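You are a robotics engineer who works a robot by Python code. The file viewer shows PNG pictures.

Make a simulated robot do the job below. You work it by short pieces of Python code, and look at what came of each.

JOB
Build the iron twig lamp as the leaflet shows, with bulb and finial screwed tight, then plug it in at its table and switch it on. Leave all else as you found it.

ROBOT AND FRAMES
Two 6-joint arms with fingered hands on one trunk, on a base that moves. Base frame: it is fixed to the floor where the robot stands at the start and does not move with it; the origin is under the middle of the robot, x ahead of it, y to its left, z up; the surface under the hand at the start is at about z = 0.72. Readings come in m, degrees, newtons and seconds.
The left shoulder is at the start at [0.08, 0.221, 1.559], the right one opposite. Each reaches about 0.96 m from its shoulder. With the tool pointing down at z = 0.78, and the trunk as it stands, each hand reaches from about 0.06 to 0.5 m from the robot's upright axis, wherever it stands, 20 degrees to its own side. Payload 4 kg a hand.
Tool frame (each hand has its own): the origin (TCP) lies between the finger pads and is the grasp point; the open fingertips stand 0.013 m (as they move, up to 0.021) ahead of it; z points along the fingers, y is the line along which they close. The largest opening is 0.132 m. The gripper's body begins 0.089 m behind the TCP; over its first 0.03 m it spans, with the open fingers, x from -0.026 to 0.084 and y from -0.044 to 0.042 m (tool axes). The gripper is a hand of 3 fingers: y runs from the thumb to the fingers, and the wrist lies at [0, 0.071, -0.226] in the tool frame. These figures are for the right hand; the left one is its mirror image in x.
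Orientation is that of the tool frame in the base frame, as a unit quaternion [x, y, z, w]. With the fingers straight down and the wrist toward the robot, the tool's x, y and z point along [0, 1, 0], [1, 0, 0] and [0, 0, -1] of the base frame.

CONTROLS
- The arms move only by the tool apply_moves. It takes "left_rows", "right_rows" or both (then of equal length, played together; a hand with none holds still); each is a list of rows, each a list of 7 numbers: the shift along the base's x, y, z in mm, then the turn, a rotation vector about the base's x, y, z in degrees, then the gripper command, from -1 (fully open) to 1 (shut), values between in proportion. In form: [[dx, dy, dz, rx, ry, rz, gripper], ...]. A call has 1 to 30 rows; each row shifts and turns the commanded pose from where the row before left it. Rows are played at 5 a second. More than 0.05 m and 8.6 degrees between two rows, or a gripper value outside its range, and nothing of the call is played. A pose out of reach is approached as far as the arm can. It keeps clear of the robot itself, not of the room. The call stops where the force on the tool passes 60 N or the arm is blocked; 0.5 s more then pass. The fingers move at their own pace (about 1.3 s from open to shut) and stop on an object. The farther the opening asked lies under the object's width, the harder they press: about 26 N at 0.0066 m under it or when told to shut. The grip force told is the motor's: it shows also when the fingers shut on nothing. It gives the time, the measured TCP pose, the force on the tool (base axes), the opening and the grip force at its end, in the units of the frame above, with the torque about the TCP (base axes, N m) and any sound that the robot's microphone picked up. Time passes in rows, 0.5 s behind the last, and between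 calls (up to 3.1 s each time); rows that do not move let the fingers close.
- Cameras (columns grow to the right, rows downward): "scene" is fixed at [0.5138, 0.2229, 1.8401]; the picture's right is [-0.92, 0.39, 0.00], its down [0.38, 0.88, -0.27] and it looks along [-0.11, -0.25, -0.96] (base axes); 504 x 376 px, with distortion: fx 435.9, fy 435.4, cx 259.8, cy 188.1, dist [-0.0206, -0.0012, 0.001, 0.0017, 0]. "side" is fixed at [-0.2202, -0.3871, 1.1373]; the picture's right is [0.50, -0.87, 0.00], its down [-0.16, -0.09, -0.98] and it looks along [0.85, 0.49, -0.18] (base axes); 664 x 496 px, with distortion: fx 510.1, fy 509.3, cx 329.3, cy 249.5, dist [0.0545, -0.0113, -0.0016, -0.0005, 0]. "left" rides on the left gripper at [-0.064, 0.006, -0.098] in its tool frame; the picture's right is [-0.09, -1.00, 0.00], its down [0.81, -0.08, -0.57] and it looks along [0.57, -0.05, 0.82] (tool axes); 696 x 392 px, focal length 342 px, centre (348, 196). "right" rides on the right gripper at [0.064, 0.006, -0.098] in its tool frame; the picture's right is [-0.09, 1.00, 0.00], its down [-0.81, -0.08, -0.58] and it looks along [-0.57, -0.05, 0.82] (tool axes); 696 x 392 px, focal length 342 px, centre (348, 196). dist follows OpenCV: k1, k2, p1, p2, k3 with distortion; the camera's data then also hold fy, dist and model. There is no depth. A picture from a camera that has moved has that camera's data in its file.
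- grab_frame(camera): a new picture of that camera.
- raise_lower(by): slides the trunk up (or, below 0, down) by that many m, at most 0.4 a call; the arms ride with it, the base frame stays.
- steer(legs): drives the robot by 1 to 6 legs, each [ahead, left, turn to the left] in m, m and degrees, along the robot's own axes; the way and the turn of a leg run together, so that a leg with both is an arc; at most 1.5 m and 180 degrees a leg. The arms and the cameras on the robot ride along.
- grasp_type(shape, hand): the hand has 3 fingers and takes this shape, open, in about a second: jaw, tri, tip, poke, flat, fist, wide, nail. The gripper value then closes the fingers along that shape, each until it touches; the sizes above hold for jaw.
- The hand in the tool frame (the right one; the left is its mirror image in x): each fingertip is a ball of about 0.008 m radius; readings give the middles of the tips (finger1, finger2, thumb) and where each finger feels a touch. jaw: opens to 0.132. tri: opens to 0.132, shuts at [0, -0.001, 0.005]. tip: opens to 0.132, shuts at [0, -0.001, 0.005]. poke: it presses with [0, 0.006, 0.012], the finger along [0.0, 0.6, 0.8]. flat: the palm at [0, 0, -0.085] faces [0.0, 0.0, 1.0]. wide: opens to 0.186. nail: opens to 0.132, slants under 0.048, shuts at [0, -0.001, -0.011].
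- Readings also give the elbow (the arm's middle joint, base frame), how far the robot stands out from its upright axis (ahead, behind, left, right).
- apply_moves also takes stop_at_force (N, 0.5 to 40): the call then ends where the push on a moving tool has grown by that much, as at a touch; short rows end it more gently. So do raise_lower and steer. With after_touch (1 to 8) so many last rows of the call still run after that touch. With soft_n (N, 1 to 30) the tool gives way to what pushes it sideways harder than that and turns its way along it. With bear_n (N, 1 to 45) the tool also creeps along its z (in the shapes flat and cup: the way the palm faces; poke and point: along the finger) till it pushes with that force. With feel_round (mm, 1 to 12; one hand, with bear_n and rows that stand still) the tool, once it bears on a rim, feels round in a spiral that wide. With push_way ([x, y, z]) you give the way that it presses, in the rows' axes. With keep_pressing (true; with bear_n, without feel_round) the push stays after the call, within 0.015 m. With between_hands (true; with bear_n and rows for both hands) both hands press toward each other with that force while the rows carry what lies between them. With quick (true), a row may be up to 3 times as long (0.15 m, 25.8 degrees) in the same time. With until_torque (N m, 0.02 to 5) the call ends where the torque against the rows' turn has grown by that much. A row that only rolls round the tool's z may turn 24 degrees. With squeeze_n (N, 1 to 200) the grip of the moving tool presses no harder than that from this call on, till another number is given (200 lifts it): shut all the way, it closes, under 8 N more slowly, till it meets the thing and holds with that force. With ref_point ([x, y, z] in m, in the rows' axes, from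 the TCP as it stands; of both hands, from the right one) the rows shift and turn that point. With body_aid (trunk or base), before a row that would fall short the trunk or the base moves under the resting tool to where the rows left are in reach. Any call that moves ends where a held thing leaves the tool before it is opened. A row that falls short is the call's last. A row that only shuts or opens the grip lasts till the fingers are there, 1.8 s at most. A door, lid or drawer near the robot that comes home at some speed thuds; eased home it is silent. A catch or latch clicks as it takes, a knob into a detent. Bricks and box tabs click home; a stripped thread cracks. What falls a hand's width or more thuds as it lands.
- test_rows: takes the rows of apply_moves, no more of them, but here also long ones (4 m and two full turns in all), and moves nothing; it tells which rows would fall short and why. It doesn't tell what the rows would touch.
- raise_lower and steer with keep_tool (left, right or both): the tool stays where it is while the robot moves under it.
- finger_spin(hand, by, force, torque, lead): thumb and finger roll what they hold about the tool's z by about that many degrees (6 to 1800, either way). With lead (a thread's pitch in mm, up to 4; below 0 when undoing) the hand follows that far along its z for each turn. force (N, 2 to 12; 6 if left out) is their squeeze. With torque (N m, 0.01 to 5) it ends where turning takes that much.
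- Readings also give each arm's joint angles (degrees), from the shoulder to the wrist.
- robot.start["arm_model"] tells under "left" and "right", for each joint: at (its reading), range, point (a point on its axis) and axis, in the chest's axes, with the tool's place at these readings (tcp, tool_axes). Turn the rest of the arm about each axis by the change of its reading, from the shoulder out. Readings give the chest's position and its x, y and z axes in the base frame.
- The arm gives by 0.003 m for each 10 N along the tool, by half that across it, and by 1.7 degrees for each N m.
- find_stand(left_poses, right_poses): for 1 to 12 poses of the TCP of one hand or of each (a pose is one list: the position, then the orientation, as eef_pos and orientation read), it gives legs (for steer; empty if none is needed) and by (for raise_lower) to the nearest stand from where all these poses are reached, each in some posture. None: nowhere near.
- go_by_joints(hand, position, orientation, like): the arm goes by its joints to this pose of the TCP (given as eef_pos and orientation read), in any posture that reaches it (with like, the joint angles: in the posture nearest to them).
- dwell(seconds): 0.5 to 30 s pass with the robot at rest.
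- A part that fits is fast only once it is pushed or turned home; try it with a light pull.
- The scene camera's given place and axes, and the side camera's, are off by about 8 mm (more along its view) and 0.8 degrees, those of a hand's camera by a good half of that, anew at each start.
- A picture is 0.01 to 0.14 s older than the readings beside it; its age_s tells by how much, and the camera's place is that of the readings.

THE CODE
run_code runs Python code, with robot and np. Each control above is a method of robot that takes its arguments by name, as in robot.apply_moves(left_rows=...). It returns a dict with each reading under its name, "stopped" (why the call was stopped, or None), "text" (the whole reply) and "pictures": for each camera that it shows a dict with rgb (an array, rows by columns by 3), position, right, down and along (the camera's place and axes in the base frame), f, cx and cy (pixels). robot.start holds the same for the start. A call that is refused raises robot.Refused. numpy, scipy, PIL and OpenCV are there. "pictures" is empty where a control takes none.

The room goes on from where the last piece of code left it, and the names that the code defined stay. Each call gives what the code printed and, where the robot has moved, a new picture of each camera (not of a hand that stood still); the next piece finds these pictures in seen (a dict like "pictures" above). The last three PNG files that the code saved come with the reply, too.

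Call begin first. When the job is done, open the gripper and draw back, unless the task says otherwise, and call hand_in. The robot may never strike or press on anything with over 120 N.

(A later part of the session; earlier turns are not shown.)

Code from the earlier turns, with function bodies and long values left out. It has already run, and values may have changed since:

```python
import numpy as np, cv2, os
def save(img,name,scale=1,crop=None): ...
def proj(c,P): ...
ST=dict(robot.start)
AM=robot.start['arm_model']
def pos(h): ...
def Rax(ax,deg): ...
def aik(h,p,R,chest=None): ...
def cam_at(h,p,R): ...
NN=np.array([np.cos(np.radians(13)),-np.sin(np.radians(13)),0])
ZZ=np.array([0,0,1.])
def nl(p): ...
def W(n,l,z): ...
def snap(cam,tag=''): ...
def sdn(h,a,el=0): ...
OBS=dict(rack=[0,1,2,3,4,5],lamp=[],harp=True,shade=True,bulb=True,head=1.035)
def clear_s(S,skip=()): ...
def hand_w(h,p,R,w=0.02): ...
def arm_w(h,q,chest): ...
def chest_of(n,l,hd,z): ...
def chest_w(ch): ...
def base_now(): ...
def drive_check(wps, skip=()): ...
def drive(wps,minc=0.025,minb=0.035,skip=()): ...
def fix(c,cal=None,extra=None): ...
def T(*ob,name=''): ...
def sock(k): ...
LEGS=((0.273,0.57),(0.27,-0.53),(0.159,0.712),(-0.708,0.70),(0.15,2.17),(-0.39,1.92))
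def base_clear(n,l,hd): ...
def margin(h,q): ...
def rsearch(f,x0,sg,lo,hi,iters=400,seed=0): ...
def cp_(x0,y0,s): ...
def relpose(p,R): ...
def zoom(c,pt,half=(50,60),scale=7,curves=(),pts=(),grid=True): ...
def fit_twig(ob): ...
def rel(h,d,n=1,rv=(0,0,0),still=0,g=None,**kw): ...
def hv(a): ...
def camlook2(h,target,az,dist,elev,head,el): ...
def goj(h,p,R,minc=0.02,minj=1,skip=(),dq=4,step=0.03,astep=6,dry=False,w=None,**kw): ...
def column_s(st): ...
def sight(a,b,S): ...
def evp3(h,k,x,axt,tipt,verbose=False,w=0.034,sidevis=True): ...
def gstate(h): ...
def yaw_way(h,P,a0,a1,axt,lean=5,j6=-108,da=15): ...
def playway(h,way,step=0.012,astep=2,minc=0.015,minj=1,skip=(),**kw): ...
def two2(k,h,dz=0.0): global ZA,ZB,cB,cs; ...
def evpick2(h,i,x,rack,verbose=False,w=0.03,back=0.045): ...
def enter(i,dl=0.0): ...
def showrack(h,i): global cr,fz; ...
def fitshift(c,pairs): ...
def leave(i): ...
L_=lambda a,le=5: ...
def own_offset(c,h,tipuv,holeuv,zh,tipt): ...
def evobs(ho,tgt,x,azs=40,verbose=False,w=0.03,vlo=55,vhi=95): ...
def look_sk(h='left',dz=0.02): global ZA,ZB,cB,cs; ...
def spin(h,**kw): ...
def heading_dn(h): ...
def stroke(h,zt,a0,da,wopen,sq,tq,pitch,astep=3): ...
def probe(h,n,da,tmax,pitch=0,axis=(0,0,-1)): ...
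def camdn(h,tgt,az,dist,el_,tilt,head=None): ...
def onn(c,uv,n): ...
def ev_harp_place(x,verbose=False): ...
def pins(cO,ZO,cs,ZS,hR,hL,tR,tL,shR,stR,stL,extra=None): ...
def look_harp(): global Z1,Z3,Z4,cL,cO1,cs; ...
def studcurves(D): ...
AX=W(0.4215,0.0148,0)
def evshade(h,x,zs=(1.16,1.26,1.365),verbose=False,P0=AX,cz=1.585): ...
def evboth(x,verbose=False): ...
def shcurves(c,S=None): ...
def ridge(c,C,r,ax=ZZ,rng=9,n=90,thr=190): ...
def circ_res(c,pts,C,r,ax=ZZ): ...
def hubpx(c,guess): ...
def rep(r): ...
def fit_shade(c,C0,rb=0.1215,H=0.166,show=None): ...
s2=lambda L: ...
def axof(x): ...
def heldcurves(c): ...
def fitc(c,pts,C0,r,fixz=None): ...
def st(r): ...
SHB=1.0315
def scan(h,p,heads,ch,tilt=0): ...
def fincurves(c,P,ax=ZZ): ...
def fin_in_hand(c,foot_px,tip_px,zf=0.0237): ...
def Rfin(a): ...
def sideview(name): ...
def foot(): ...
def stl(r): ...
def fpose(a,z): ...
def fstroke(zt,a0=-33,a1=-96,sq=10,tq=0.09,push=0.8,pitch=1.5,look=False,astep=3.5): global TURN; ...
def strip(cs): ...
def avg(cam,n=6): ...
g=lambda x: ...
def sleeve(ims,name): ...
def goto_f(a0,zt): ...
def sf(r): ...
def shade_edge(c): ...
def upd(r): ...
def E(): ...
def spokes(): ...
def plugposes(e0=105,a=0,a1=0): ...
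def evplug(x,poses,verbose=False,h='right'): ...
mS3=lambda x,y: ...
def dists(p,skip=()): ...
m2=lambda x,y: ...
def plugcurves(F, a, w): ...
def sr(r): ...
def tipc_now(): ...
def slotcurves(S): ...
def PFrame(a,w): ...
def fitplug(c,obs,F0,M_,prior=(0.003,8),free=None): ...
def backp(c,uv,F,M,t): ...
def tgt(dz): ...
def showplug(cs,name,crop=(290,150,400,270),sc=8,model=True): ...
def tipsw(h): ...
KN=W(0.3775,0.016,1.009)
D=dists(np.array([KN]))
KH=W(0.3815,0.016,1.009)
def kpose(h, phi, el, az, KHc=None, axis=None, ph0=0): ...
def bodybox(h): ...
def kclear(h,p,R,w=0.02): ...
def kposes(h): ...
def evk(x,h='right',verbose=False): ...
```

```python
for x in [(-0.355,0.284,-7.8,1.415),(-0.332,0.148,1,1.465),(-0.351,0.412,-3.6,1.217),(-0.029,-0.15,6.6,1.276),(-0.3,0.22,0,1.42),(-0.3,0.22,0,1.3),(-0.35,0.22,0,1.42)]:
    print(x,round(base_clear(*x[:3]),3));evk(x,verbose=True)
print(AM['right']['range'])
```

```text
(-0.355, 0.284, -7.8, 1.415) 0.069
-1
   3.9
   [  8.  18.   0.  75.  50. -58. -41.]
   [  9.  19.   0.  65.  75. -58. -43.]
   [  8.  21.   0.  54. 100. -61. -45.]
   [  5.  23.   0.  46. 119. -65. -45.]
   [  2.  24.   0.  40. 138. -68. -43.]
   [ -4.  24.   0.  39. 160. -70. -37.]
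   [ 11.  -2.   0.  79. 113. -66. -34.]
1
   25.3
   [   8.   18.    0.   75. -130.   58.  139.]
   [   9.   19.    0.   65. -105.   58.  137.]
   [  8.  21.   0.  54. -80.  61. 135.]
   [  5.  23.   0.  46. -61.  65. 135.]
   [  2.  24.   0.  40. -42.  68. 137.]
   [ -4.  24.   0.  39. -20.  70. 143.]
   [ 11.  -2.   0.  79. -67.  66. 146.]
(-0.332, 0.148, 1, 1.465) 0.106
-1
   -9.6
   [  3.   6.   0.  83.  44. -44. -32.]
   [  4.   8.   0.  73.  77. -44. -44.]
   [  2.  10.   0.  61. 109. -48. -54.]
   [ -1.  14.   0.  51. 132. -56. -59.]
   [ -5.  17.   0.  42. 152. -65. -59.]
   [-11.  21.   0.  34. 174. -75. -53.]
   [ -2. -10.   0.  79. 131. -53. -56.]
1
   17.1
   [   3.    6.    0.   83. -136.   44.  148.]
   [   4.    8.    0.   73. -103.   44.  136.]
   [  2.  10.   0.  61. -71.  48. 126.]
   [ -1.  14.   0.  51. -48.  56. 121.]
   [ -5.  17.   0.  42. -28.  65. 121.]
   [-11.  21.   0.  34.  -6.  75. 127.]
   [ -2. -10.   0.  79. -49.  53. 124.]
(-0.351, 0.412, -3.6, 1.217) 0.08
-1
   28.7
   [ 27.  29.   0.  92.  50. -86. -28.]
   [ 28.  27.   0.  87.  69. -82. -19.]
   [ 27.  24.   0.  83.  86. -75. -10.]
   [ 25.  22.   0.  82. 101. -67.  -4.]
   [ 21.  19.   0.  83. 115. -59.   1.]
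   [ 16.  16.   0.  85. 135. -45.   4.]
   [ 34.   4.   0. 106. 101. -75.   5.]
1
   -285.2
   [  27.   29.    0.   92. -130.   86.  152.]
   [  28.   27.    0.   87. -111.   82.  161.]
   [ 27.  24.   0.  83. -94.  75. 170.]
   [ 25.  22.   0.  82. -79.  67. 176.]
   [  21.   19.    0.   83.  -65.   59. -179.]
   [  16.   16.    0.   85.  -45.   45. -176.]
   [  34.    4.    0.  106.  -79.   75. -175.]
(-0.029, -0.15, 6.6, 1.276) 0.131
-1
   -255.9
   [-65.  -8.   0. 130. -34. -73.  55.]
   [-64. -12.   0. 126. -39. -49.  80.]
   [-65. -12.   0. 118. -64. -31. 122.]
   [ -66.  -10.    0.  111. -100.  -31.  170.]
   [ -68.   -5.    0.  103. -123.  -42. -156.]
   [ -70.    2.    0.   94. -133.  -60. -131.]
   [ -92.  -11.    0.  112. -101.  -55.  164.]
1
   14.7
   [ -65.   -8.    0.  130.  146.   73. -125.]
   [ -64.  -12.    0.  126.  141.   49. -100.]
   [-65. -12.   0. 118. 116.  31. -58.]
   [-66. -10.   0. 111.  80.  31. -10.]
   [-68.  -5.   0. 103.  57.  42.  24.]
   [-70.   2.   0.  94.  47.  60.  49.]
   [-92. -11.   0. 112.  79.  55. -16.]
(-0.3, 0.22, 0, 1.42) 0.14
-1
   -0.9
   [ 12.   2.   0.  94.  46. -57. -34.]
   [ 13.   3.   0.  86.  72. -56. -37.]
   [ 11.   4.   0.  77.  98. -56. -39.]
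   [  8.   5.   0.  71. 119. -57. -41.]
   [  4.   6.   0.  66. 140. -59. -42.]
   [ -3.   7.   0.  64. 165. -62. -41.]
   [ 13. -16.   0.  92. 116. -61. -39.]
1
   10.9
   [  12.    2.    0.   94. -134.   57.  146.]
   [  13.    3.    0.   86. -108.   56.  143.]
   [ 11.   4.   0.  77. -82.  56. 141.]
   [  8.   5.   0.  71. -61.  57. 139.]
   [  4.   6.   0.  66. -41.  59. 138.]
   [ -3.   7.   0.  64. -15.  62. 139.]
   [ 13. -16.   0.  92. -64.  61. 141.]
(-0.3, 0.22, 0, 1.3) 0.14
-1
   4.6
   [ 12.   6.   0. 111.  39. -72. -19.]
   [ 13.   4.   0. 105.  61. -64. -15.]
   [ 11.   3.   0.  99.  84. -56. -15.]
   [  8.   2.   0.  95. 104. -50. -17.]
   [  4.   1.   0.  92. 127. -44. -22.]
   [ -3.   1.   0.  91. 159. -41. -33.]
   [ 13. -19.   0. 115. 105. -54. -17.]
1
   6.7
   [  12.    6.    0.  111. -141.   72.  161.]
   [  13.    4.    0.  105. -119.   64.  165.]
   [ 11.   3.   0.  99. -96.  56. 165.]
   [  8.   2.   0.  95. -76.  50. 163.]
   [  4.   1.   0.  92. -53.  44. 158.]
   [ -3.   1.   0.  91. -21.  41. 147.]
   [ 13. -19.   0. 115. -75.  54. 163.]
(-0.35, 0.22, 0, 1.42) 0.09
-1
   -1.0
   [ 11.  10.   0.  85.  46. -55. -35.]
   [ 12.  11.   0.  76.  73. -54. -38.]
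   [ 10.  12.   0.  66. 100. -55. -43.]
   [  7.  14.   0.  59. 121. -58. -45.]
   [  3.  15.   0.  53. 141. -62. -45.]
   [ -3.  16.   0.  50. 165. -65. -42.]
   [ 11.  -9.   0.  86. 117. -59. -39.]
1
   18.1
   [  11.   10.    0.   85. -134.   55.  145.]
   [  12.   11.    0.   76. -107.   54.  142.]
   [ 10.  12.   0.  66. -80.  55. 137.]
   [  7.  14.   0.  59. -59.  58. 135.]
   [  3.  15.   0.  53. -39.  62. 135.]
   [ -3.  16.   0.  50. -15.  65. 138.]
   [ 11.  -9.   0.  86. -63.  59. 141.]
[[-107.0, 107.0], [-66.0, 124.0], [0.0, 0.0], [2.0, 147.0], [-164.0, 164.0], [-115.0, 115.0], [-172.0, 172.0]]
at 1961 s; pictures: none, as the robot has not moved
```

```python
for x in [(-0.30,0.32,0,1.3),(-0.30,0.32,5,1.3),(-0.30,0.32,-5,1.3),(-0.30,0.28,0,1.25),(-0.30,0.36,0,1.25)]:
    print(x,round(base_clear(*x[:3]),3));evk(x,verbose=True)
n0,l0,h0=base_now()
print(drive_check([(n0,l0,h0,0.08),(-0.30,l0,h0,0.08)]))
```

```text
(-0.3, 0.32, 0, 1.3) 0.14
-1
   13.6
   [ 25.  10.   0. 105.  48. -79. -29.]
   [ 26.   9.   0.  99.  67. -75. -22.]
   [ 25.   7.   0.  93.  87. -69. -17.]
   [ 22.   6.   0.  90. 104. -63. -14.]
   [ 18.   4.   0.  89. 122. -56. -12.]
   [ 11.   2.   0.  89. 147. -48. -14.]
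   [ 32. -13.   0. 110. 104. -73. -11.]
1
   2.5
   [  25.   10.    0.  105. -132.   79.  151.]
   [  26.    9.    0.   99. -113.   75.  158.]
   [ 25.   7.   0.  93. -93.  69. 163.]
   [ 22.   6.   0.  90. -76.  63. 166.]
   [ 18.   4.   0.  89. -58.  56. 168.]
   [ 11.   2.   0.  89. -33.  48. 166.]
   [ 32. -13.   0. 110. -76.  73. 169.]
(-0.3, 0.32, 5, 1.3) 0.129
-1
   11.8
   [ 32.   8.   0. 108.  49. -81. -30.]
   [ 33.   7.   0. 101.  68. -77. -23.]
   [ 32.   5.   0.  96.  87. -71. -17.]
   [ 29.   3.   0.  93. 104. -65. -13.]
   [ 25.   2.   0.  92. 121. -58. -11.]
   [ 18.  -0.   0.  92. 145. -48. -12.]
   [ 40. -15.   0. 112. 104. -76. -10.]
1
   2.0
   [  32.    8.    0.  108. -131.   81.  150.]
   [  33.    7.    0.  101. -112.   77.  157.]
   [ 32.   5.   0.  96. -93.  71. 163.]
   [ 29.   3.   0.  93. -76.  65. 167.]
   [ 25.   2.   0.  92. -59.  58. 169.]
   [ 18.  -0.   0.  92. -35.  48. 168.]
   [ 40. -15.   0. 112. -76.  76. 170.]
(-0.3, 0.32, -5, 1.3) 0.129
-1
   15.7
   [ 18.  13.   0. 102.  47. -77. -29.]
   [ 19.  11.   0.  96.  67. -73. -22.]
   [ 18.  10.   0.  90.  87. -67. -18.]
   [ 15.   8.   0.  87. 104. -61. -15.]
   [ 11.   7.   0.  85. 122. -55. -14.]
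   [  5.   5.   0.  86. 148. -47. -16.]
   [ 24. -11.   0. 108. 103. -70. -11.]
1
   2.9
   [  18.   13.    0.  102. -133.   77.  151.]
   [  19.   11.    0.   96. -113.   73.  158.]
   [ 18.  10.   0.  90. -93.  67. 162.]
   [ 15.   8.   0.  87. -76.  61. 165.]
   [ 11.   7.   0.  85. -58.  55. 166.]
   [  5.   5.   0.  86. -32.  47. 164.]
   [ 24. -11.   0. 108. -77.  70. 169.]
(-0.3, 0.28, 0, 1.25) 0.14
-1
   11.3
   [ 20.  11.   0. 113.  44. -82. -20.]
   [ 21.   9.   0. 108.  63. -74. -12.]
   [ 20.   6.   0. 103.  82. -65.  -7.]
   [ 17.   4.   0. 100.  98. -56.  -5.]
   [ 12.   3.   0.  99. 117. -47.  -6.]
   [  6.   2.   0.  99. 146. -37. -14.]
   [ 25. -16.   0. 121. 100. -64.  -4.]
1
   -4.3
   [  20.   11.    0.  113. -136.   82.  160.]
   [  21.    9.    0.  108. -117.   74.  168.]
   [ 20.   6.   0. 103. -98.  65. 173.]
   [ 17.   4.   0. 100. -82.  56. 175.]
   [ 12.   3.   0.  99. -63.  47. 174.]
   [  6.   2.   0.  99. -34.  37. 166.]
   [ 25. -16.   0. 121. -80.  64. 176.]
(-0.3, 0.36, 0, 1.25) 0.14
-1
   17.8
   [ 30.  16.   0. 106.  50. -87. -27.]
   [ 31.  14.   0. 101.  68. -81. -17.]
   [ 29.  11.   0.  97.  86. -74. -10.]
   [ 27.   9.   0.  95. 101. -66.  -5.]
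   [ 23.   6.   0.  94. 116. -57.  -1.]
   [ 17.   4.   0.  96. 138. -45.  -1.]
   [ 38.  -9.   0. 115. 102. -76.  -0.]
1
   -7.8
   [  30.   16.    0.  106. -130.   87.  153.]
   [  31.   14.    0.  101. -112.   81.  163.]
   [ 29.  11.   0.  97. -94.  74. 170.]
   [ 27.   9.   0.  95. -79.  66. 175.]
   [ 23.   6.   0.  94. -64.  57. 179.]
   [ 17.   4.   0.  96. -42.  45. 179.]
   [ 38.  -9.   0. 115. -78.  76. 180.]
  drive [ 0.0253 -0.1376  5.4     0.08  ] base 0.129 [('0.073', 'lshade', 75), ('0.027', 'outlet', 17), ('0.227', 'lshade', 3)]
  drive [-0.3    -0.1376  5.4     0.08  ] base 0.128 [('0.103', 'lshade', 75), ('0.087', 'outlet', 17), ('0.267', 'lshade', 3)]
(0.026585158127271198, np.float64(0.12827174548932307))
at 1961 s; pictures: none, as the robot has not moved
```

```python
drive([(n0,l0,h0,0.08),(-0.29,l0,h0,0.08)],minc=0.02)
print(np.round(nl(pos('right')),3),np.round(nl(pos('left')),3))
print(shade_edge(snap('side')))
```

```text
drive [ 0.0253 -0.1376  5.4     0.08  ] base 0.129 [('0.073', 'lshade', 75), ('0.027', 'outlet', 17), ('0.227', 'lshade', 3)]
  drive [-0.29   -0.1376  5.4     0.08  ] base 0.131 [('0.104', 'lshade', 75), ('0.087', 'outlet', 17), ('0.268', 'lshade', 3)]
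base [-0.287 -0.136  5.6  ] chest z 1.5038
[ 0.361 -0.23   0.876] [0.128 0.307 1.169]
252.68110850897736
at 1966 s; pictures: scene, right, left, side
```

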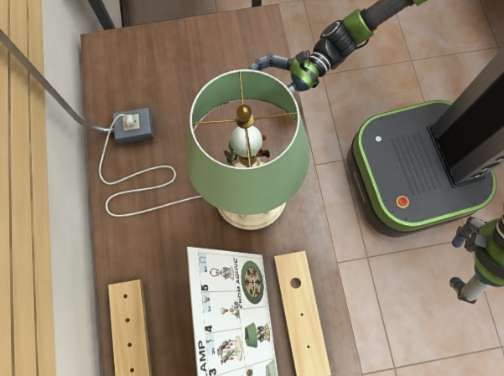

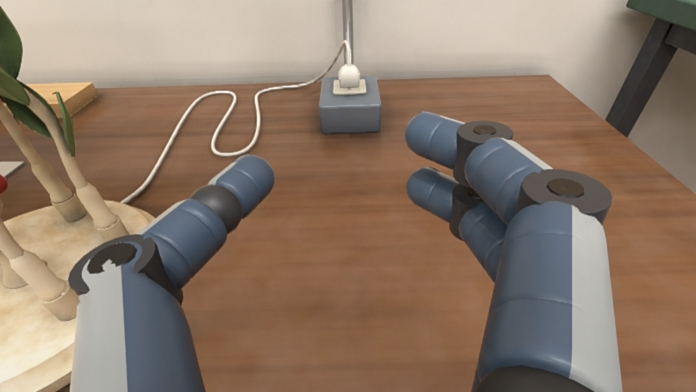

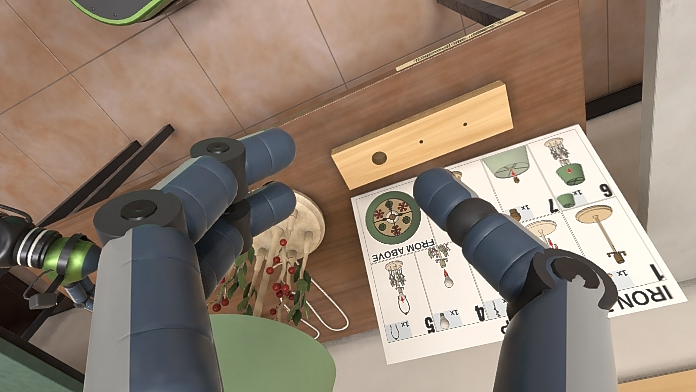

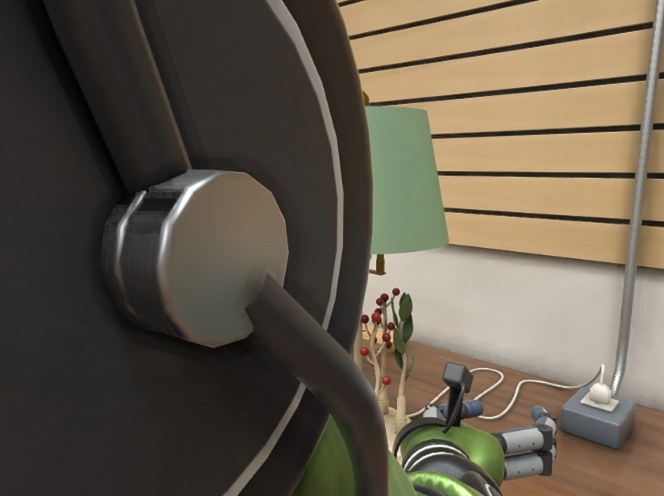

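```python
STK=(-0.30,0.34,-2,1.28);chK=chest_of(*STK)
evk(STK,verbose=True)
def evview(x,verbose=False):
    az,dist,elev,head,el=x
    p,R=camlook2('left',KH,az,dist,elev,head,el)
    c=cam_at('left',p,R);d=KH-c['position'];z_=d@c['along'];u=348+342*d@c['right']/z_;v=196+342*d@c['down']/z_
    s=[q for q in aik('left',p,R,chK) if q[5]<0]
    if not s: return -999
    q=s[0];S=np.vstack([hand_w('left',p,R,0.044),arm_w('left',q,chK)]);cl=clear_s(S)
    pk,Rk=kpose('right',0,-20,0);qk=[q for q in aik('right',pk,Rk,chK) if q[5]<0][0]
    O=np.vstack([hand_w('right',pk,Rk),arm_w('right',qk,chK),chest_w(chK)])
    do=(np.linalg.norm(S[:-16,None,:3]-O[None,:,:3],axis=2)-S[:-16,None,3]-O[None,:,3]).min()
    m=min(margin('left',q),q[3]-12,abs(q[5])-15,(cl[0]-0.04)*500,(do-0.06)*300,v-30,110-v,(260-abs(u-348))/3)
    if verbose: print(np.round(nl(p),3),np.round(q),cl,do,u,v,np.round(nl(c['position']),3))
    return min(m,15)-20*dist+0.1*min(-az,85)
for seed,x0 in enumerate([(-70,0.3,0,-70,-10),(-60,0.3,0,-40,-10),(-60,0.35,0,-80,-15)]):
    fx,x=rsearch(evview,x0,(6,0.02,2,8,4),(-100,0.22,-6,-130,-35),(-35,0.5,3,0,10),iters=250,seed=seed)
    print(round(fx,1),np.round(x,3));evview(x,True)
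```

```text
-1
   16.2
   [ 25.  13.   0. 104.  48. -82. -28.]
   [ 26.  12.   0.  98.  67. -77. -20.]
   [ 24.  10.   0.  93.  87. -70. -14.]
   [ 22.   8.   0.  91. 103. -64. -10.]
   [ 18.   6.   0.  90. 119. -57.  -8.]
   [ 12.   4.   0.  91. 143. -46.  -9.]
   [ 32. -11.   0. 111. 103. -74.  -6.]
1
   -1.7
   [  25.   13.    0.  104. -132.   82.  152.]
   [  26.   12.    0.   98. -113.   77.  160.]
   [ 24.  10.   0.  93. -93.  70. 166.]
   [ 22.   8.   0.  91. -77.  64. 170.]
   [ 18.   6.   0.  90. -61.  57. 172.]
   [ 12.   4.   0.  91. -37.  46. 171.]
   [ 32. -11.   0. 111. -77.  74. 174.]
-49.1 [-98.6     0.22    2.576 -60.62    4.914]
[0.454 0.15  0.947] [-14.  56.   0.  17.  88. -84. -14.] (0.03172738906811686, 'ltw1', 34) -0.1174975137689398 663.867752289096 -22.35273208179038 [0.414 0.233 1.019]
-49.1 [-95.185   0.22    2.967 -65.471   3.603]
[0.435 0.147 0.95 ] [-14.  57.   0.  14.  88. -89. -16.] (0.030891762023680942, 'ltw2', 38) -0.11749751337355943 577.2123112010614 -19.59466566649084 [0.401 0.235 1.02 ]
-49.1 [-90.165   0.22    3.    -69.914   2.636]
[0.409 0.144 0.952] [-14.  51.   0.  26.  87. -93. -11.] (0.027922419690102014, 'ltw2', 34) -0.11749751541527266 496.35411544454826 -22.37305096797715 [0.382 0.236 1.021]
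at 1966 s; pictures: none, as the robot has not moved
```

```python
pk,Rk=kpose('right',0,-20,0);qk=[q for q in aik('right',pk,Rk,chK) if q[5]<0][0]
OK_=np.vstack([hand_w('right',pk,Rk),arm_w('right',qk,chK),chest_w(chK)])
def evview(x,verbose=False):
    az,dist,elev,head,el=x
    p,R=camlook2('left',KH,az,dist,elev,head,el)
    c=cam_at('left',p,R);d=KH-c['position'];z_=d@c['along'];u=348+342*d@c['right']/z_;v=196+342*d@c['down']/z_
    s=[q for q in aik('left',p,R,chK) if q[5]<0]
    if not s: return -999
    q=s[0];H=hand_w('left',p,R,0.044);S=np.vstack([H,arm_w('left',q,chK)]);cl=clear_s(S)
    do=(np.linalg.norm(H[:,None,:3]-OK_[None,:,:3],axis=2)-H[:,None,3]-OK_[None,:,3]).min()
    m=min(margin('left',q),q[3]-12,abs(q[5])-15,(cl[0]-0.04)*500,(do-0.06)*300,v-25,110-v,(260-abs(u-348))/3)
    if verbose: print(np.round(nl(p),3),np.round(q),cl,do,u,v,np.round(nl(c['position']),3))
    return min(m,15)-40*dist+0.1*min(-az,85)
for seed,x0 in enumerate([(-70,0.3,0,-70,-10),(-60,0.3,0,-40,-10),(-60,0.35,0,-80,-15)]):
    fx,x=rsearch(evview,x0,(6,0.02,2,8,4),(-100,0.22,-6,-130,-35),(-35,0.5,3,0,10),iters=300,seed=seed)
    print(round(fx,1),np.round(x,3));evview(x,True)
```

```text
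12.3 [-87.266   0.28   -2.626 -56.636 -11.389]
[0.423 0.202 0.953] [-11.  39.   0.  40. 100. -86. -19.] (0.0737980154373101, 'leaflet', 0) 0.11031672336595988 560.8452192746009 45.999923099766676 [0.368 0.296 0.996]
10.7 [-73.547   0.292   2.903 -42.629  -6.008]
[0.371 0.221 0.97 ] [-14.  17.   0.  82.  91. -67.   4.] (0.08359250068529803, 'lshade', 34) 0.11028536211333703 560.7047603650398 53.5595221598966 [0.299 0.296 1.024]
12.2 [-88.421   0.284   3.    -59.284  -5.787]
[0.422 0.207 0.97 ] [-10.  37.   0.  49.  95. -88.  -8.] (0.07079819422828754, 'lshade', 34) 0.11155326124348375 546.4250284517935 50.87873571894184 [0.374 0.299 1.024]
at 1966 s; pictures: none, as the robot has not moved
```

```python
def torel(p,R,ch): return ch[1].T@(np.array(p)-ch[0]),ch[1].T@R
pr,Rr=W(0.225,0.016,0.985),sdn('right',0,-15)
pl,Rl=W(0.22,0.34,1.03),sdn('left',-50,-5)
for h,p,R in (('right',pr,Rr),('left',pl,Rl)):
    print(h,[np.round(q) for q in aik(h,p,R,chK)])
PRr=relpose(*torel(pr,Rr,chK));PLr=relpose(*torel(pl,Rl,chK))
print(np.round(nl(PRr[0]),3),np.round(nl(PLr[0]),3))
print(goj('right',*PRr,dry=True))
print(goj('left',*PLr,dry=True))
```

```text
right [array([ 34., -13.,   0., 113.,  99., -75.,  -3.]), array([ 34., -13.,   0., 113., -81.,  75., 177.])]
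left [array([  2.,  -3.,   0., 117.,  94., -89.,  21.]), array([   2.,   -3.,    0.,  117.,  -86.,   89., -159.])]
[ 0.276 -0.388  1.209] [ 0.229 -0.068  1.253]
-> [ 0.367 -0.242  0.897] q [ -1.   5.   0.  50. 127. -45. -48.] jm 32 jump 2 | body 0.137 ('table', 2) | fing 0.111 ('ltw4', 43) 
  -> [ 0.276 -0.388  1.209] q [ 34. -13.   0. 113.  99. -75.  -3.] jm 14 jump 2 | body 0.195 ('green', 11) | fing 0.280 ('lshade', 38)
  clear 0.115 jm 14
(0.11533815481688915, np.float64(13.635187857606411))
  -> [0.251 0.033 1.214] q [ 11.   5.   0. 123.  34. -98. -71.] jm 17 jump 2 | body 0.136 ('lshade', 1) | fing 0.060 ('lshade', 34) 
  -> [ 0.254 -0.005  1.243] q [  9.   3.   0. 122.  50. -95. -47.] jm 19 jump 2 | body 0.126 ('lshade', 1) | fing 0.068 ('lshade', 34) 
  -> [ 0.229 -0.068  1.253] q [  2.  -3.   0. 117.  94. -89.  21.] jm 24 jump 2 | body 0.150 ('lshade', 0) | fing 0.089 ('lshade', 0)
  clear 0.064 jm 9
(0.06401872639005537, 8.84714999735506)
at 1966 s; pictures: none, as the robot has not moved
```

```python
goj('right',*PRr)
n0,l0,h0=base_now()
wp=[(n0,l0,-2,0),(-0.30,0.34,-2,0)]
print(drive_check(wp))
```

```text
-> [ 0.367 -0.242  0.897] q [ -1.   5.   0.  50. 127. -45. -48.] jm 32 jump 2 | body 0.137 ('table', 2) | fing 0.111 ('ltw4', 43) 
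  -> [ 0.276 -0.388  1.209] q [ 34. -13.   0. 113.  99. -75.  -3.] jm 14 jump 2 | body 0.195 ('green', 11) | fing 0.280 ('lshade', 38)
  clear 0.115 jm 14
right pos [ 0.183  -0.4393  1.2057] F [0.0, -0.8, 0.5] T [0.02, 0.02, -0.04] w 0.0501 gf 0.1 q [33.9, -13.9, 0.0, 113.4, 99.3, -75.3, -2.5] stopped: None
  drive [-0.2873 -0.1362 -2.      0.    ] base 0.146 [('0.207', 'lshade', 0), ('0.177', 'green', 63), ('0.400', 'rear', 3)]
  drive [-0.3   0.34 -2.    0.  ] base 0.135 [('0.221', 'lshade', 0), ('0.088', 'lshade', 17), ('0.391', 'rear', 3)]
(0.08822799078633017, np.float64(0.13542258600096135))
at 1970 s; pictures: scene, right, side
```

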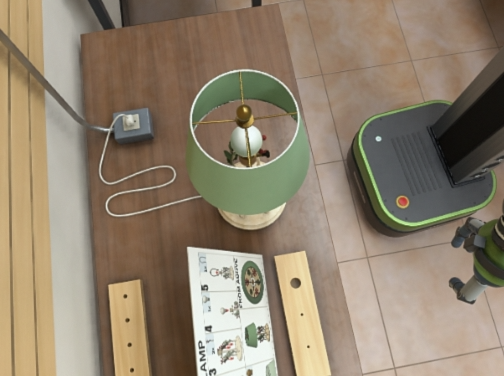

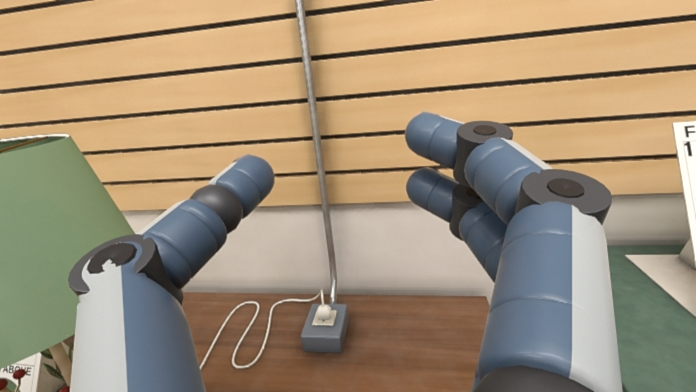

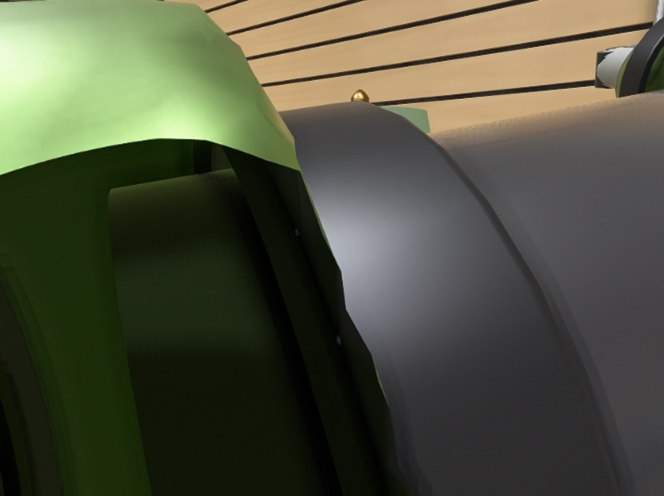

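```python
drive(wp)
print(np.round(nl(pos('right')),3),np.round(nl(pos('left')),3))
PLr=relpose(*torel(pl,Rl,chK));print(np.round(nl(PLr[0]),3))
print(goj('left',*PLr,dry=True))
```

```text
drive [-0.2873 -0.1362 -2.      0.    ] base 0.146 [('0.207', 'lshade', 0), ('0.177', 'green', 63), ('0.400', 'rear', 3)]
  drive [-0.3   0.34 -2.    0.  ] base 0.135 [('0.221', 'lshade', 0), ('0.088', 'lshade', 17), ('0.391', 'rear', 3)]
base [-0.304  0.338 -2.   ] chest z 1.5033
[0.225 0.01  1.207] [0.167 0.718 1.171]
[0.219 0.333 1.252]
  -> [0.219 0.333 1.252] q [  2.  -3.   0. 117.  94. -89.  21.] jm 24 jump 2 | body 0.273 ('other', 23) | fing 0.226 ('other', 38)
  clear 0.230 jm 8
(0.2296846929625056, 8.476223635952053)
at 1974 s; pictures: scene, right, left, side
```

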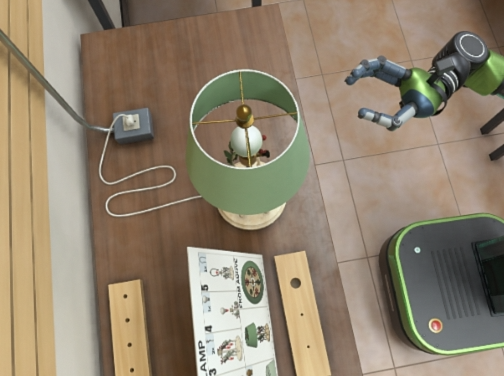

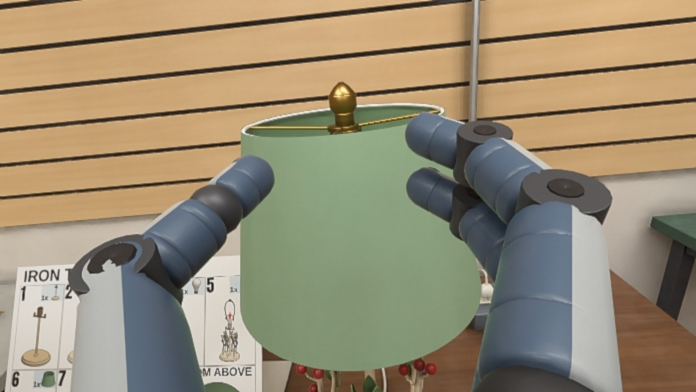

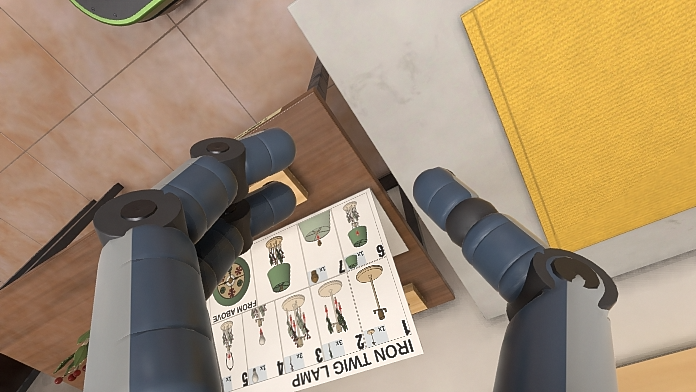

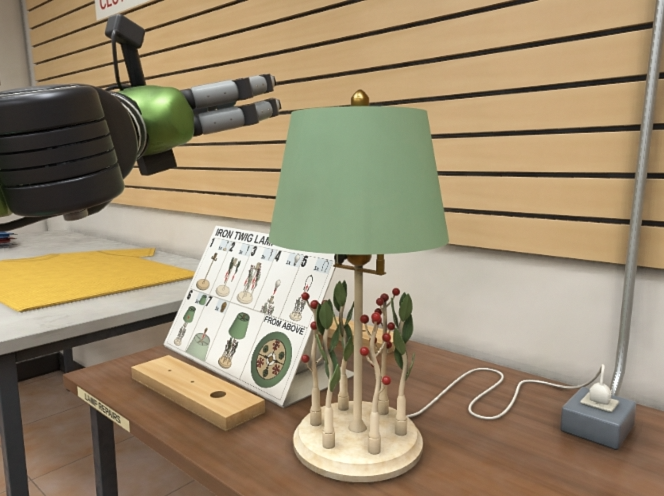

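```python
goj('left',*PLr)
n0,l0,h0=base_now()
drive([(n0,l0,h0,1.28-ST['chest position'][2])])
print(np.round(nl(pos('right')),3),np.round(nl(pos('left')),3))
cA=snap('right')
```

```text
-> [0.219 0.333 1.252] q [  2.  -3.   0. 117.  94. -89.  21.] jm 24 jump 2 | body 0.273 ('other', 23) | fing 0.226 ('other', 38)
  clear 0.230 jm 8
left pos [0.2909 0.2777 1.2511] F [0.7, -0.6, 1.3] T [-0.04, 0.01, 0.0] w 0.0441 gf 0.0 q [1.8, -3.3, 0.0, 117.6, 93.3, -88.4, 21.2] stopped: None
  drive [-0.3039  0.3384 -2.     -0.2234] base 0.132 [('0.180', 'grey', 87), ('0.057', 'lshade', 17), ('0.266', 'rear', 3)]
base [-0.304  0.338 -2.   ] chest z 1.282
[0.225 0.012 0.985] [0.22  0.334 1.029]
at 1987 s; pictures: scene, right, left, side
```

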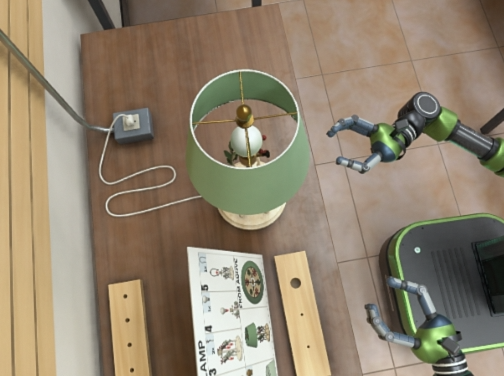

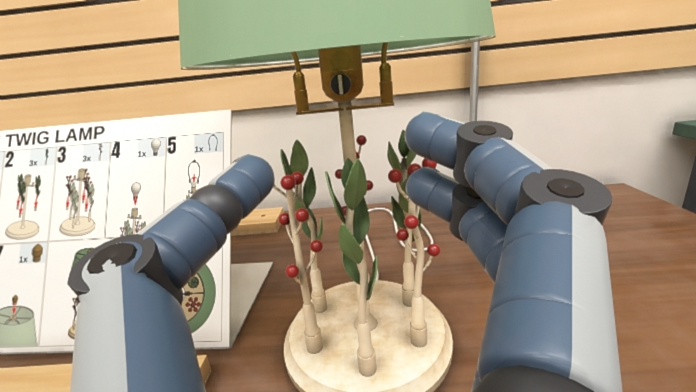

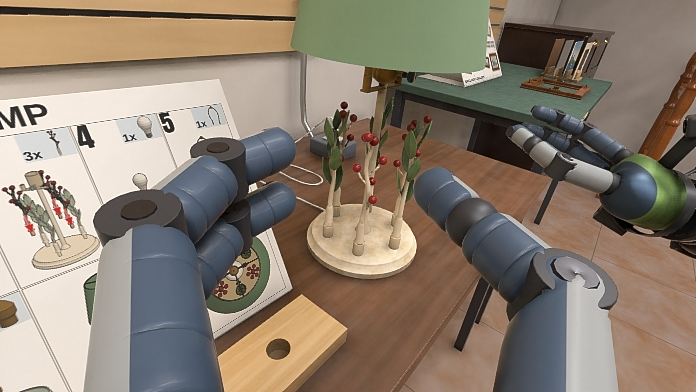

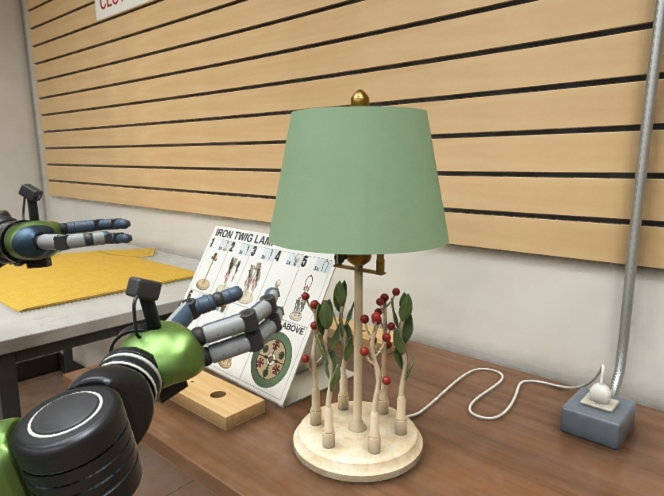

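```python
pv,Rv=camlook2('left',KH,-85,0.29,0,-57,-8);print(np.round(nl(pv),3))
playway('left',[(pv,Rv)],step=0.02,astep=3,minc=0.04)
r=rel('left',(0,0,0),still=2,quiet=True)
cB=snap('left');cA=snap('right')
def knobcurves(K,ax=NN,r_=0.008):
    u=np.cross(ax,ZZ);u/=np.linalg.norm(u);v=np.cross(u,ax);t=np.linspace(0,2*np.pi,25)
    return [np.array([K+d*ax+r_*(np.cos(a)*u+np.sin(a)*v) for a in t]) for d in (0,)]+[np.array([K-0.004*ax,K+0.04*ax])]
rim=np.array([AX*[1,1,0]+[0,0,SHB]+0.1235*hv(a) for a in np.linspace(0,360,90)])
ims=[]
for c in (cA,cB):
    im,_=zoom(c,KH,half=(60,45),scale=8,curves=[proj(fix(c),x) for x in knobcurves(KH)+[rim]]);ims.append(g(im))
save(np.hstack(ims),'a.png')
```

```text
[0.409 0.213 0.959]
-> [0.409 0.213 0.959] q [-10.  34.   0.  52.  96. -86. -10.] jm 26 jump 6 | body 0.123 ('leaflet', 11) | fing 0.083 ('lshade', 34)
  clear 0.087 jm 26
left pos [0.4472 0.115  0.9582] F [-0.3, -0.2, -0.2] T [0.02, 0.03, -0.02] w 0.0441 gf 0.1 q [-9.6, 32.2, 0.0, 54.6, 96.5, -86.1, -9.2] stopped: None
crop origin 280 38 scale 8
crop origin 478 3 scale 8
at 1991 s; pictures: scene, left, side, a.png
```

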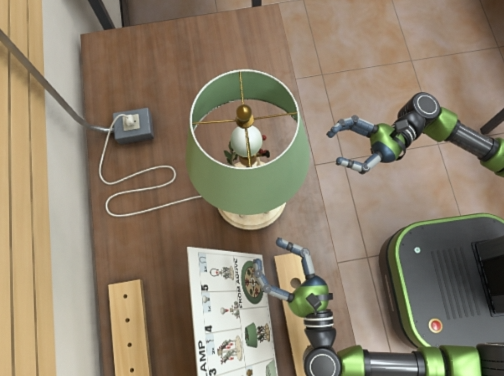

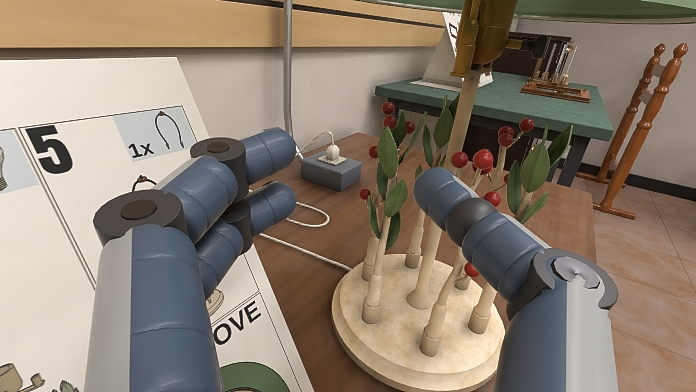

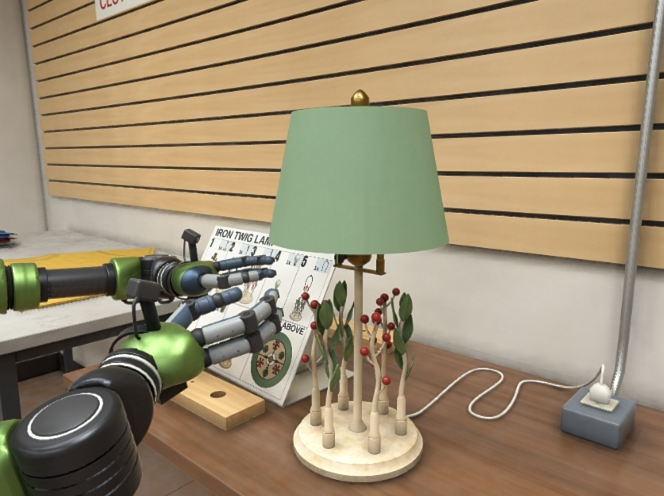

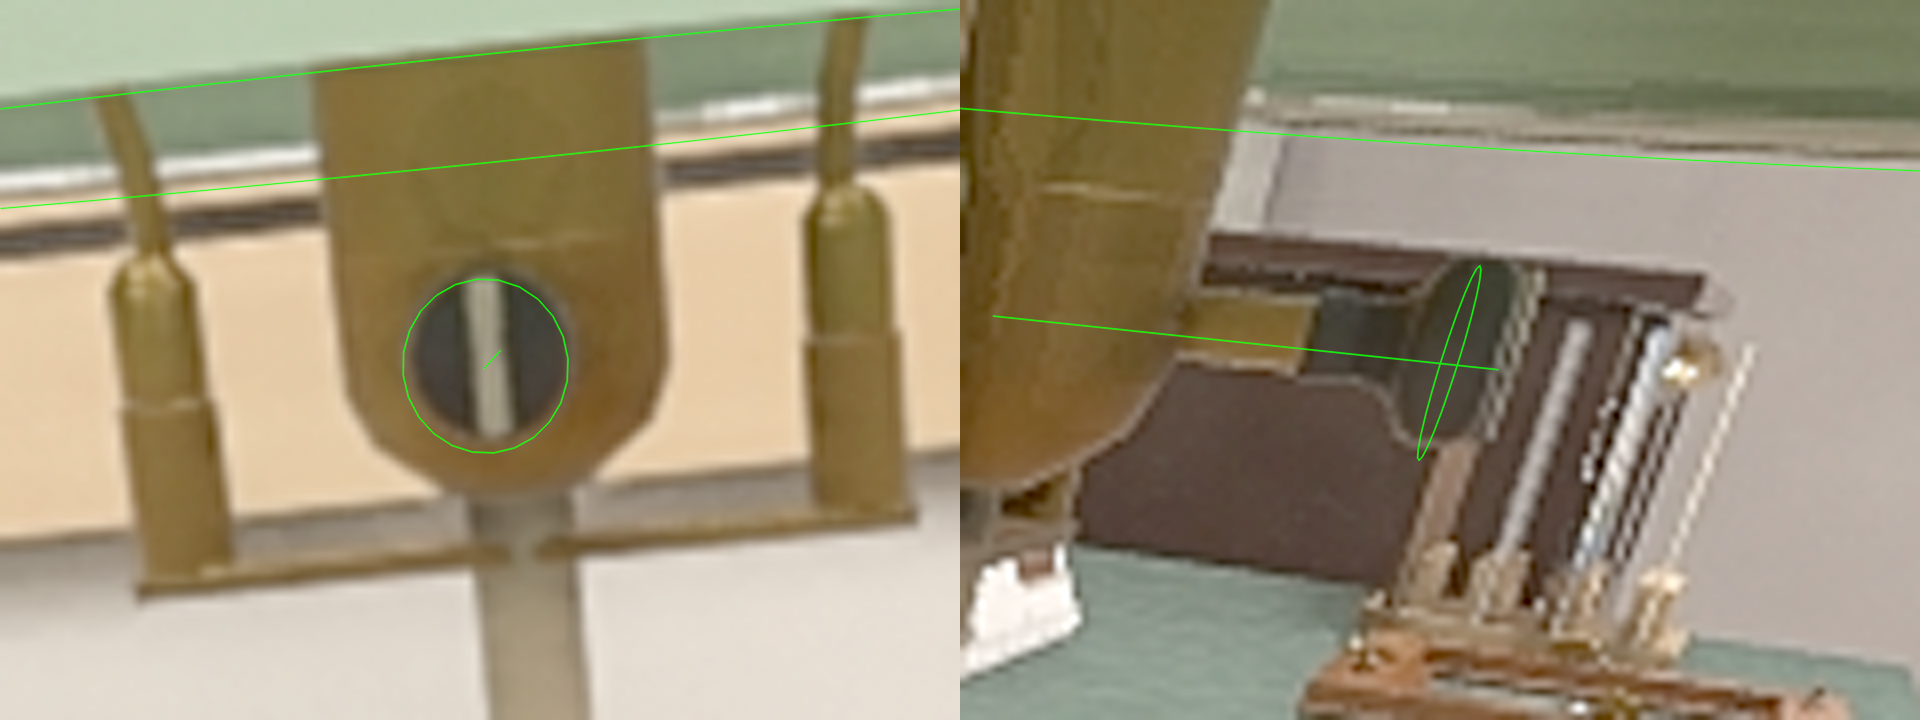

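```python
imA,_=zoom(cA,W(.36,.015,.93),half=(100,60),scale=5)
imB,_=zoom(cB,W(.36,.015,.93),half=(100,60),scale=5)
save(np.hstack([g(imA),g(imB)]),'a.png')
```

```text
crop origin 250 128 scale 5
crop origin 434 99 scale 5
at 1991 s; pictures: a.png
```

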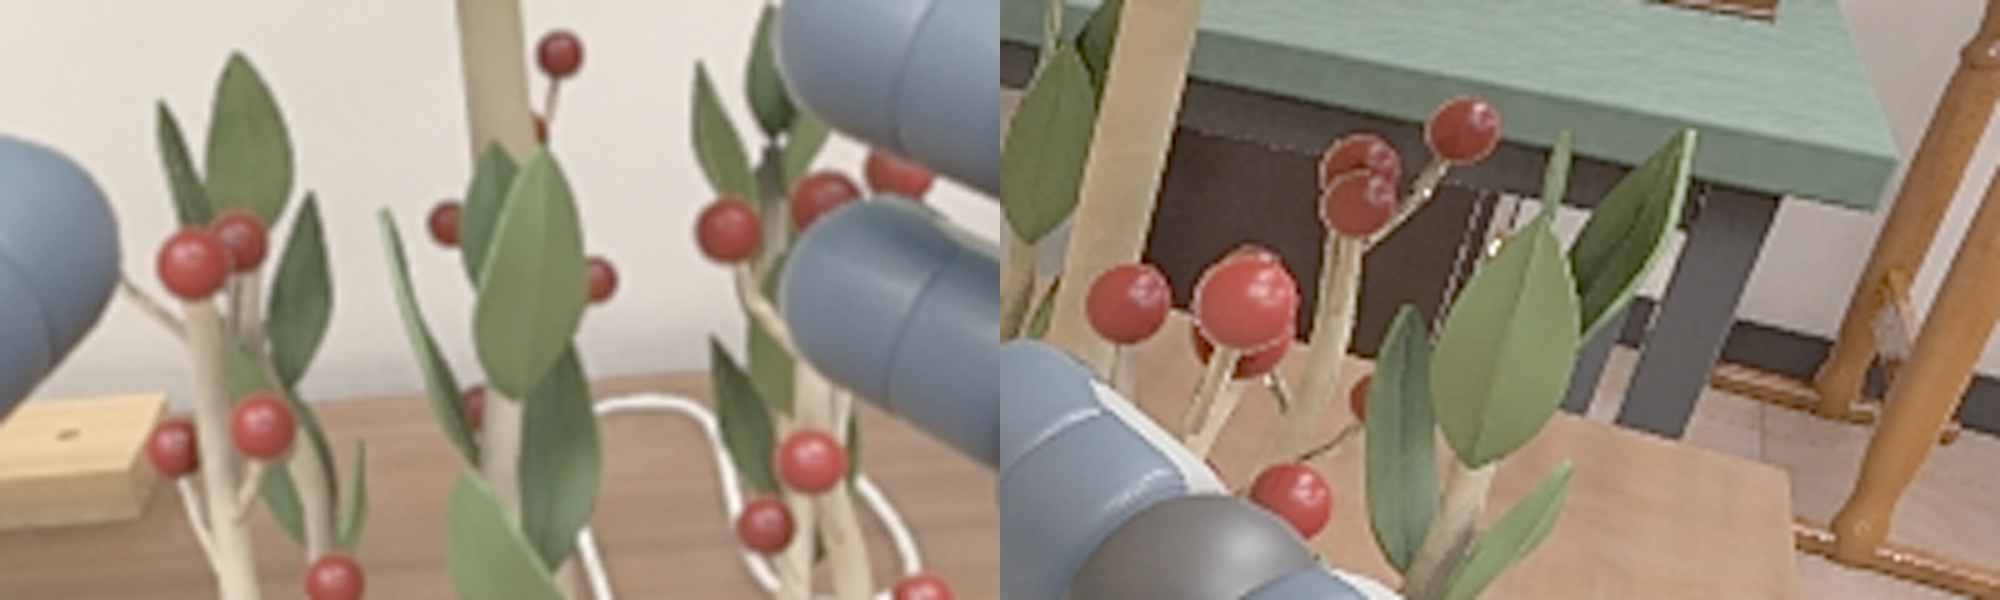

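```python
fa=cp_(250,128,5);fb=cp_(434,99,5)
t1=T((cA,fa(541,147)),(cB,fb(690,130)),name='front leaf')
t2=T((cA,fa(497,140)),(cB,fb(565,130)),name='2nd leaf')
t3=T((cA,fa(384,210)),(cB,fb(545,218)),name='3rd leaf')
b1=T((cA,fa(193,263)),(cB,fb(247,298)),name='berry')
b2=T((cA,fa(897,168)),(cB,fb(464,128)),name='berry r')
b3=T((cA,fa(728,230)),(cB,fb(358,205)),name='berry r2')
TWP=np.array([[*t1,0.002],[*(t1-[0,0,0.012]+0.003*NN),0.009],[*t2,0.002],[*(t2-[0,0,0.012]),0.009],[*t3,0.002],[*(t3-[0,0,0.012]),0.009],[*b1,0.007],[*b2,0.007],[*b3,0.007]])
def kclear2(h,p,R,w=0.02):
    S=hand_w(h,p,R,w);D=dists(S[:,:3],('head',));nf=len(S)-12
    B=bodybox(h)[:,:3]@R.T+p;DB=dists(B)
    tw=(np.linalg.norm(S[:,None,:3]-TWP[None,:,:3],axis=2)-S[:,None,3]-TWP[None,:,3]).min()
    return (D['lshade']-S[:,3])[:nf].min(),(D['lshade']-S[:,3])[nf:].min(),DB['lshade'].min(),tw
KH=W(0.3815,0.0155,1.0098)
for el,az in ((-20,0),(-24,0),(-22,5),(-22,-5)):
    print('el',el,az)
    for phi in (-75,-60,-45,-30,-15,0,15,30,45,60):
        p,R=kpose('right',phi,el,az,ph0=0);p2,R2=kpose('right',phi,el,az,ph0=phi)
        print('   phi',phi,'rigid',np.round(np.array(kclear2('right',p,R))*1000),'ujoint',np.round(np.array(kclear2('right',p2,R2))*1000))
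```

```text
front leaf nl [0.3443 0.0068 0.9595] err mm [0.4 0.4]
2nd leaf nl [0.3601 0.0137 0.9573] err mm [0.5 0.5]
3rd leaf nl [0.3585 0.0321 0.9481] err mm [0.3 0.3]
berry nl [0.3892 0.0695 0.935 ] err mm [2.5 2.5]
berry r nl [ 0.3775 -0.0505  0.9423] err mm [0.4 0.4]
berry r2 nl [ 0.3888 -0.0235  0.9305] err mm [0.3 0.3]
el -20 0
   phi -75 rigid [-11.   5.   8.  -7.] ujoint [ 5. 26. 22. -7.]
   phi -60 rigid [-6. 12. 12.  3.] ujoint [ 5. 23. 21. -3.]
   phi -45 rigid [ 1. 18. 15.  9.] ujoint [ 7. 20. 21.  9.]
   phi -30 rigid [ 8. 18. 18. 20.] ujoint [11. 18. 21. 21.]
   phi -15 rigid [16. 18. 20. 31.] ujoint [17. 18. 22. 28.]
   phi 0 rigid [24. 18. 21. 20.] ujoint [24. 18. 21. 20.]
   phi 15 rigid [23. 18. 21. 10.] ujoint [23. 18. 22. 12.]
   phi 30 rigid [12. 19. 18. -1.] ujoint [14. 19. 21.  3.]
   phi 45 rigid [ 3. 21. 15. -7.] ujoint [ 7. 23. 21. -5.]
   phi 60 rigid [-6. 15. 12. -0.] ujoint [ 3. 30. 21. -9.]
el -24 0
   phi -75 rigid [-10.   6.   8. -10.] ujoint [ 8. 32. 26. -9.]
   phi -60 rigid [-3. 14. 12. -0.] ujoint [ 9. 28. 25. -5.]
   phi -45 rigid [ 4. 20. 16.  7.] ujoint [11. 23. 25.  7.]
   phi -30 rigid [12. 19. 21. 17.] ujoint [15. 21. 25. 18.]
   phi -15 rigid [20. 19. 24. 28.] ujoint [21. 20. 25. 25.]
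   phi 0 rigid [28. 20. 25. 18.] ujoint [28. 20. 25. 18.]
   phi 15 rigid [26. 21. 24.  6.] ujoint [26. 20. 25. 10.]
   phi 30 rigid [16. 22. 21. -4.] ujoint [18. 22. 25.  1.]
   phi 45 rigid [ 6. 23. 17. -7.] ujoint [11. 27. 25. -8.]
   phi 60 rigid [-4. 17. 12.  1.] ujoint [  6.  34.  25. -12.]
el -22 5
   phi -75 rigid [-11.   1.   6.  -7.] ujoint [ 6. 29. 24. -8.]
   phi -60 rigid [-9.  7.  9.  3.] ujoint [ 7. 26. 23. -4.]
   phi -45 rigid [-1. 16. 13. 12.] ujoint [ 9. 22. 23.  7.]
   phi -30 rigid [ 8. 18. 17. 20.] ujoint [13. 20. 23. 19.]
   phi -15 rigid [17. 18. 20. 31.] ujoint [19. 19. 23. 28.]
   phi 0 rigid [26. 18. 23. 21.] ujoint [26. 18. 23. 21.]
   phi 15 rigid [25. 20. 24.  9.] ujoint [24. 18. 23. 14.]
   phi 30 rigid [15. 22. 22. -2.] ujoint [15. 20. 23.  4.]
   phi 45 rigid [  7.  25.  19. -11.] ujoint [ 9. 24. 23. -5.]
   phi 60 rigid [-1. 22. 16. -2.] ujoint [  4.  31.  23. -11.]
el -22 -5
   phi -75 rigid [ -5.  11.  11. -10.] ujoint [ 6. 29. 23. -9.]
   phi -60 rigid [-0. 19. 15. -1.] ujoint [ 7. 24. 23. -3.]
   phi -45 rigid [ 6. 21. 19.  5.] ujoint [ 9. 20. 23.  9.]
   phi -30 rigid [12. 20. 22. 17.] ujoint [13. 19. 23. 20.]
   phi -15 rigid [19. 19. 24. 27.] ujoint [18. 19. 23. 25.]
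   phi 0 rigid [26. 19. 23. 17.] ujoint [26. 19. 23. 17.]
   phi 15 rigid [24. 19. 21.  7.] ujoint [26. 20. 23.  9.]
   phi 30 rigid [12. 19. 17. -2.] ujoint [17. 22. 23. -0.]
   phi 45 rigid [ 1. 18. 13. -6.] ujoint [10. 26. 23. -8.]
   phi 60 rigid [-9. 10.  9.  3.] ujoint [  5.  33.  23. -10.]
at 1991 s; pictures: none, as the robot has not moved
```

```python
def evs(x,span,verbose=False):
    el,az,a=x;m=9
    for phi in np.linspace(a,a+span,7):
        p,R=kpose('right',phi,el,az,ph0=0);c=np.array(kclear2('right',p,R));m=min(m,c[:3].min()-0.002,c[3])
        if verbose: print('   ',round(phi),np.round(c*1000))
    return m*1000-0.12*np.hypot(el,az)
for span in (50,60,70,80):
    fx,x=rsearch(lambda x:evs(x,span),(-20,-5,-40),(3,4,4),(-28,-20,-80),(-5,20,0),iters=80)
    print(span,round(fx,1),np.round(x,1));evs(x,span,True)
```

```text
50 8.0 [-17.4 -19.4 -37.3]
    -37 [13. 23. 26. 11.]
    -29 [15. 20. 25. 19.]
    -21 [16. 18. 23. 26.]
    -12 [18. 17. 21. 22.]
    -4 [19. 17. 19. 19.]
    4 [21. 17. 16. 15.]
    13 [20. 17. 13. 12.]
60 5.9 [-17.  -17.7 -40. ]
    -40 [12. 22. 25.  9.]
    -30 [14. 20. 24. 19.]
    -20 [16. 18. 22. 27.]
    -10 [18. 17. 20. 22.]
    0 [20. 17. 17. 18.]
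    10 [21. 17. 14. 13.]
    20 [12. 17. 11.  9.]
70 3.3 [-16.7 -13.8 -44.7]
    -45 [ 8. 22. 23.  6.]
    -33 [11. 19. 23. 16.]
    -21 [14. 18. 22. 27.]
    -10 [17. 17. 20. 23.]
    2 [20. 17. 17. 18.]
    14 [19. 17. 14. 12.]
    25 [ 8. 17. 11.  6.]
80 -0.5 [-16.8  -9.  -47.9]
    -48 [ 4. 20. 19.  4.]
    -35 [ 8. 18. 20. 16.]
    -21 [12. 18. 20. 28.]
    -8 [17. 17. 20. 24.]
    5 [22. 17. 17. 17.]
    19 [15. 17. 15.  9.]
    32 [ 4. 16. 12.  2.]
at 1991 s; pictures: none, as the robot has not moved
```

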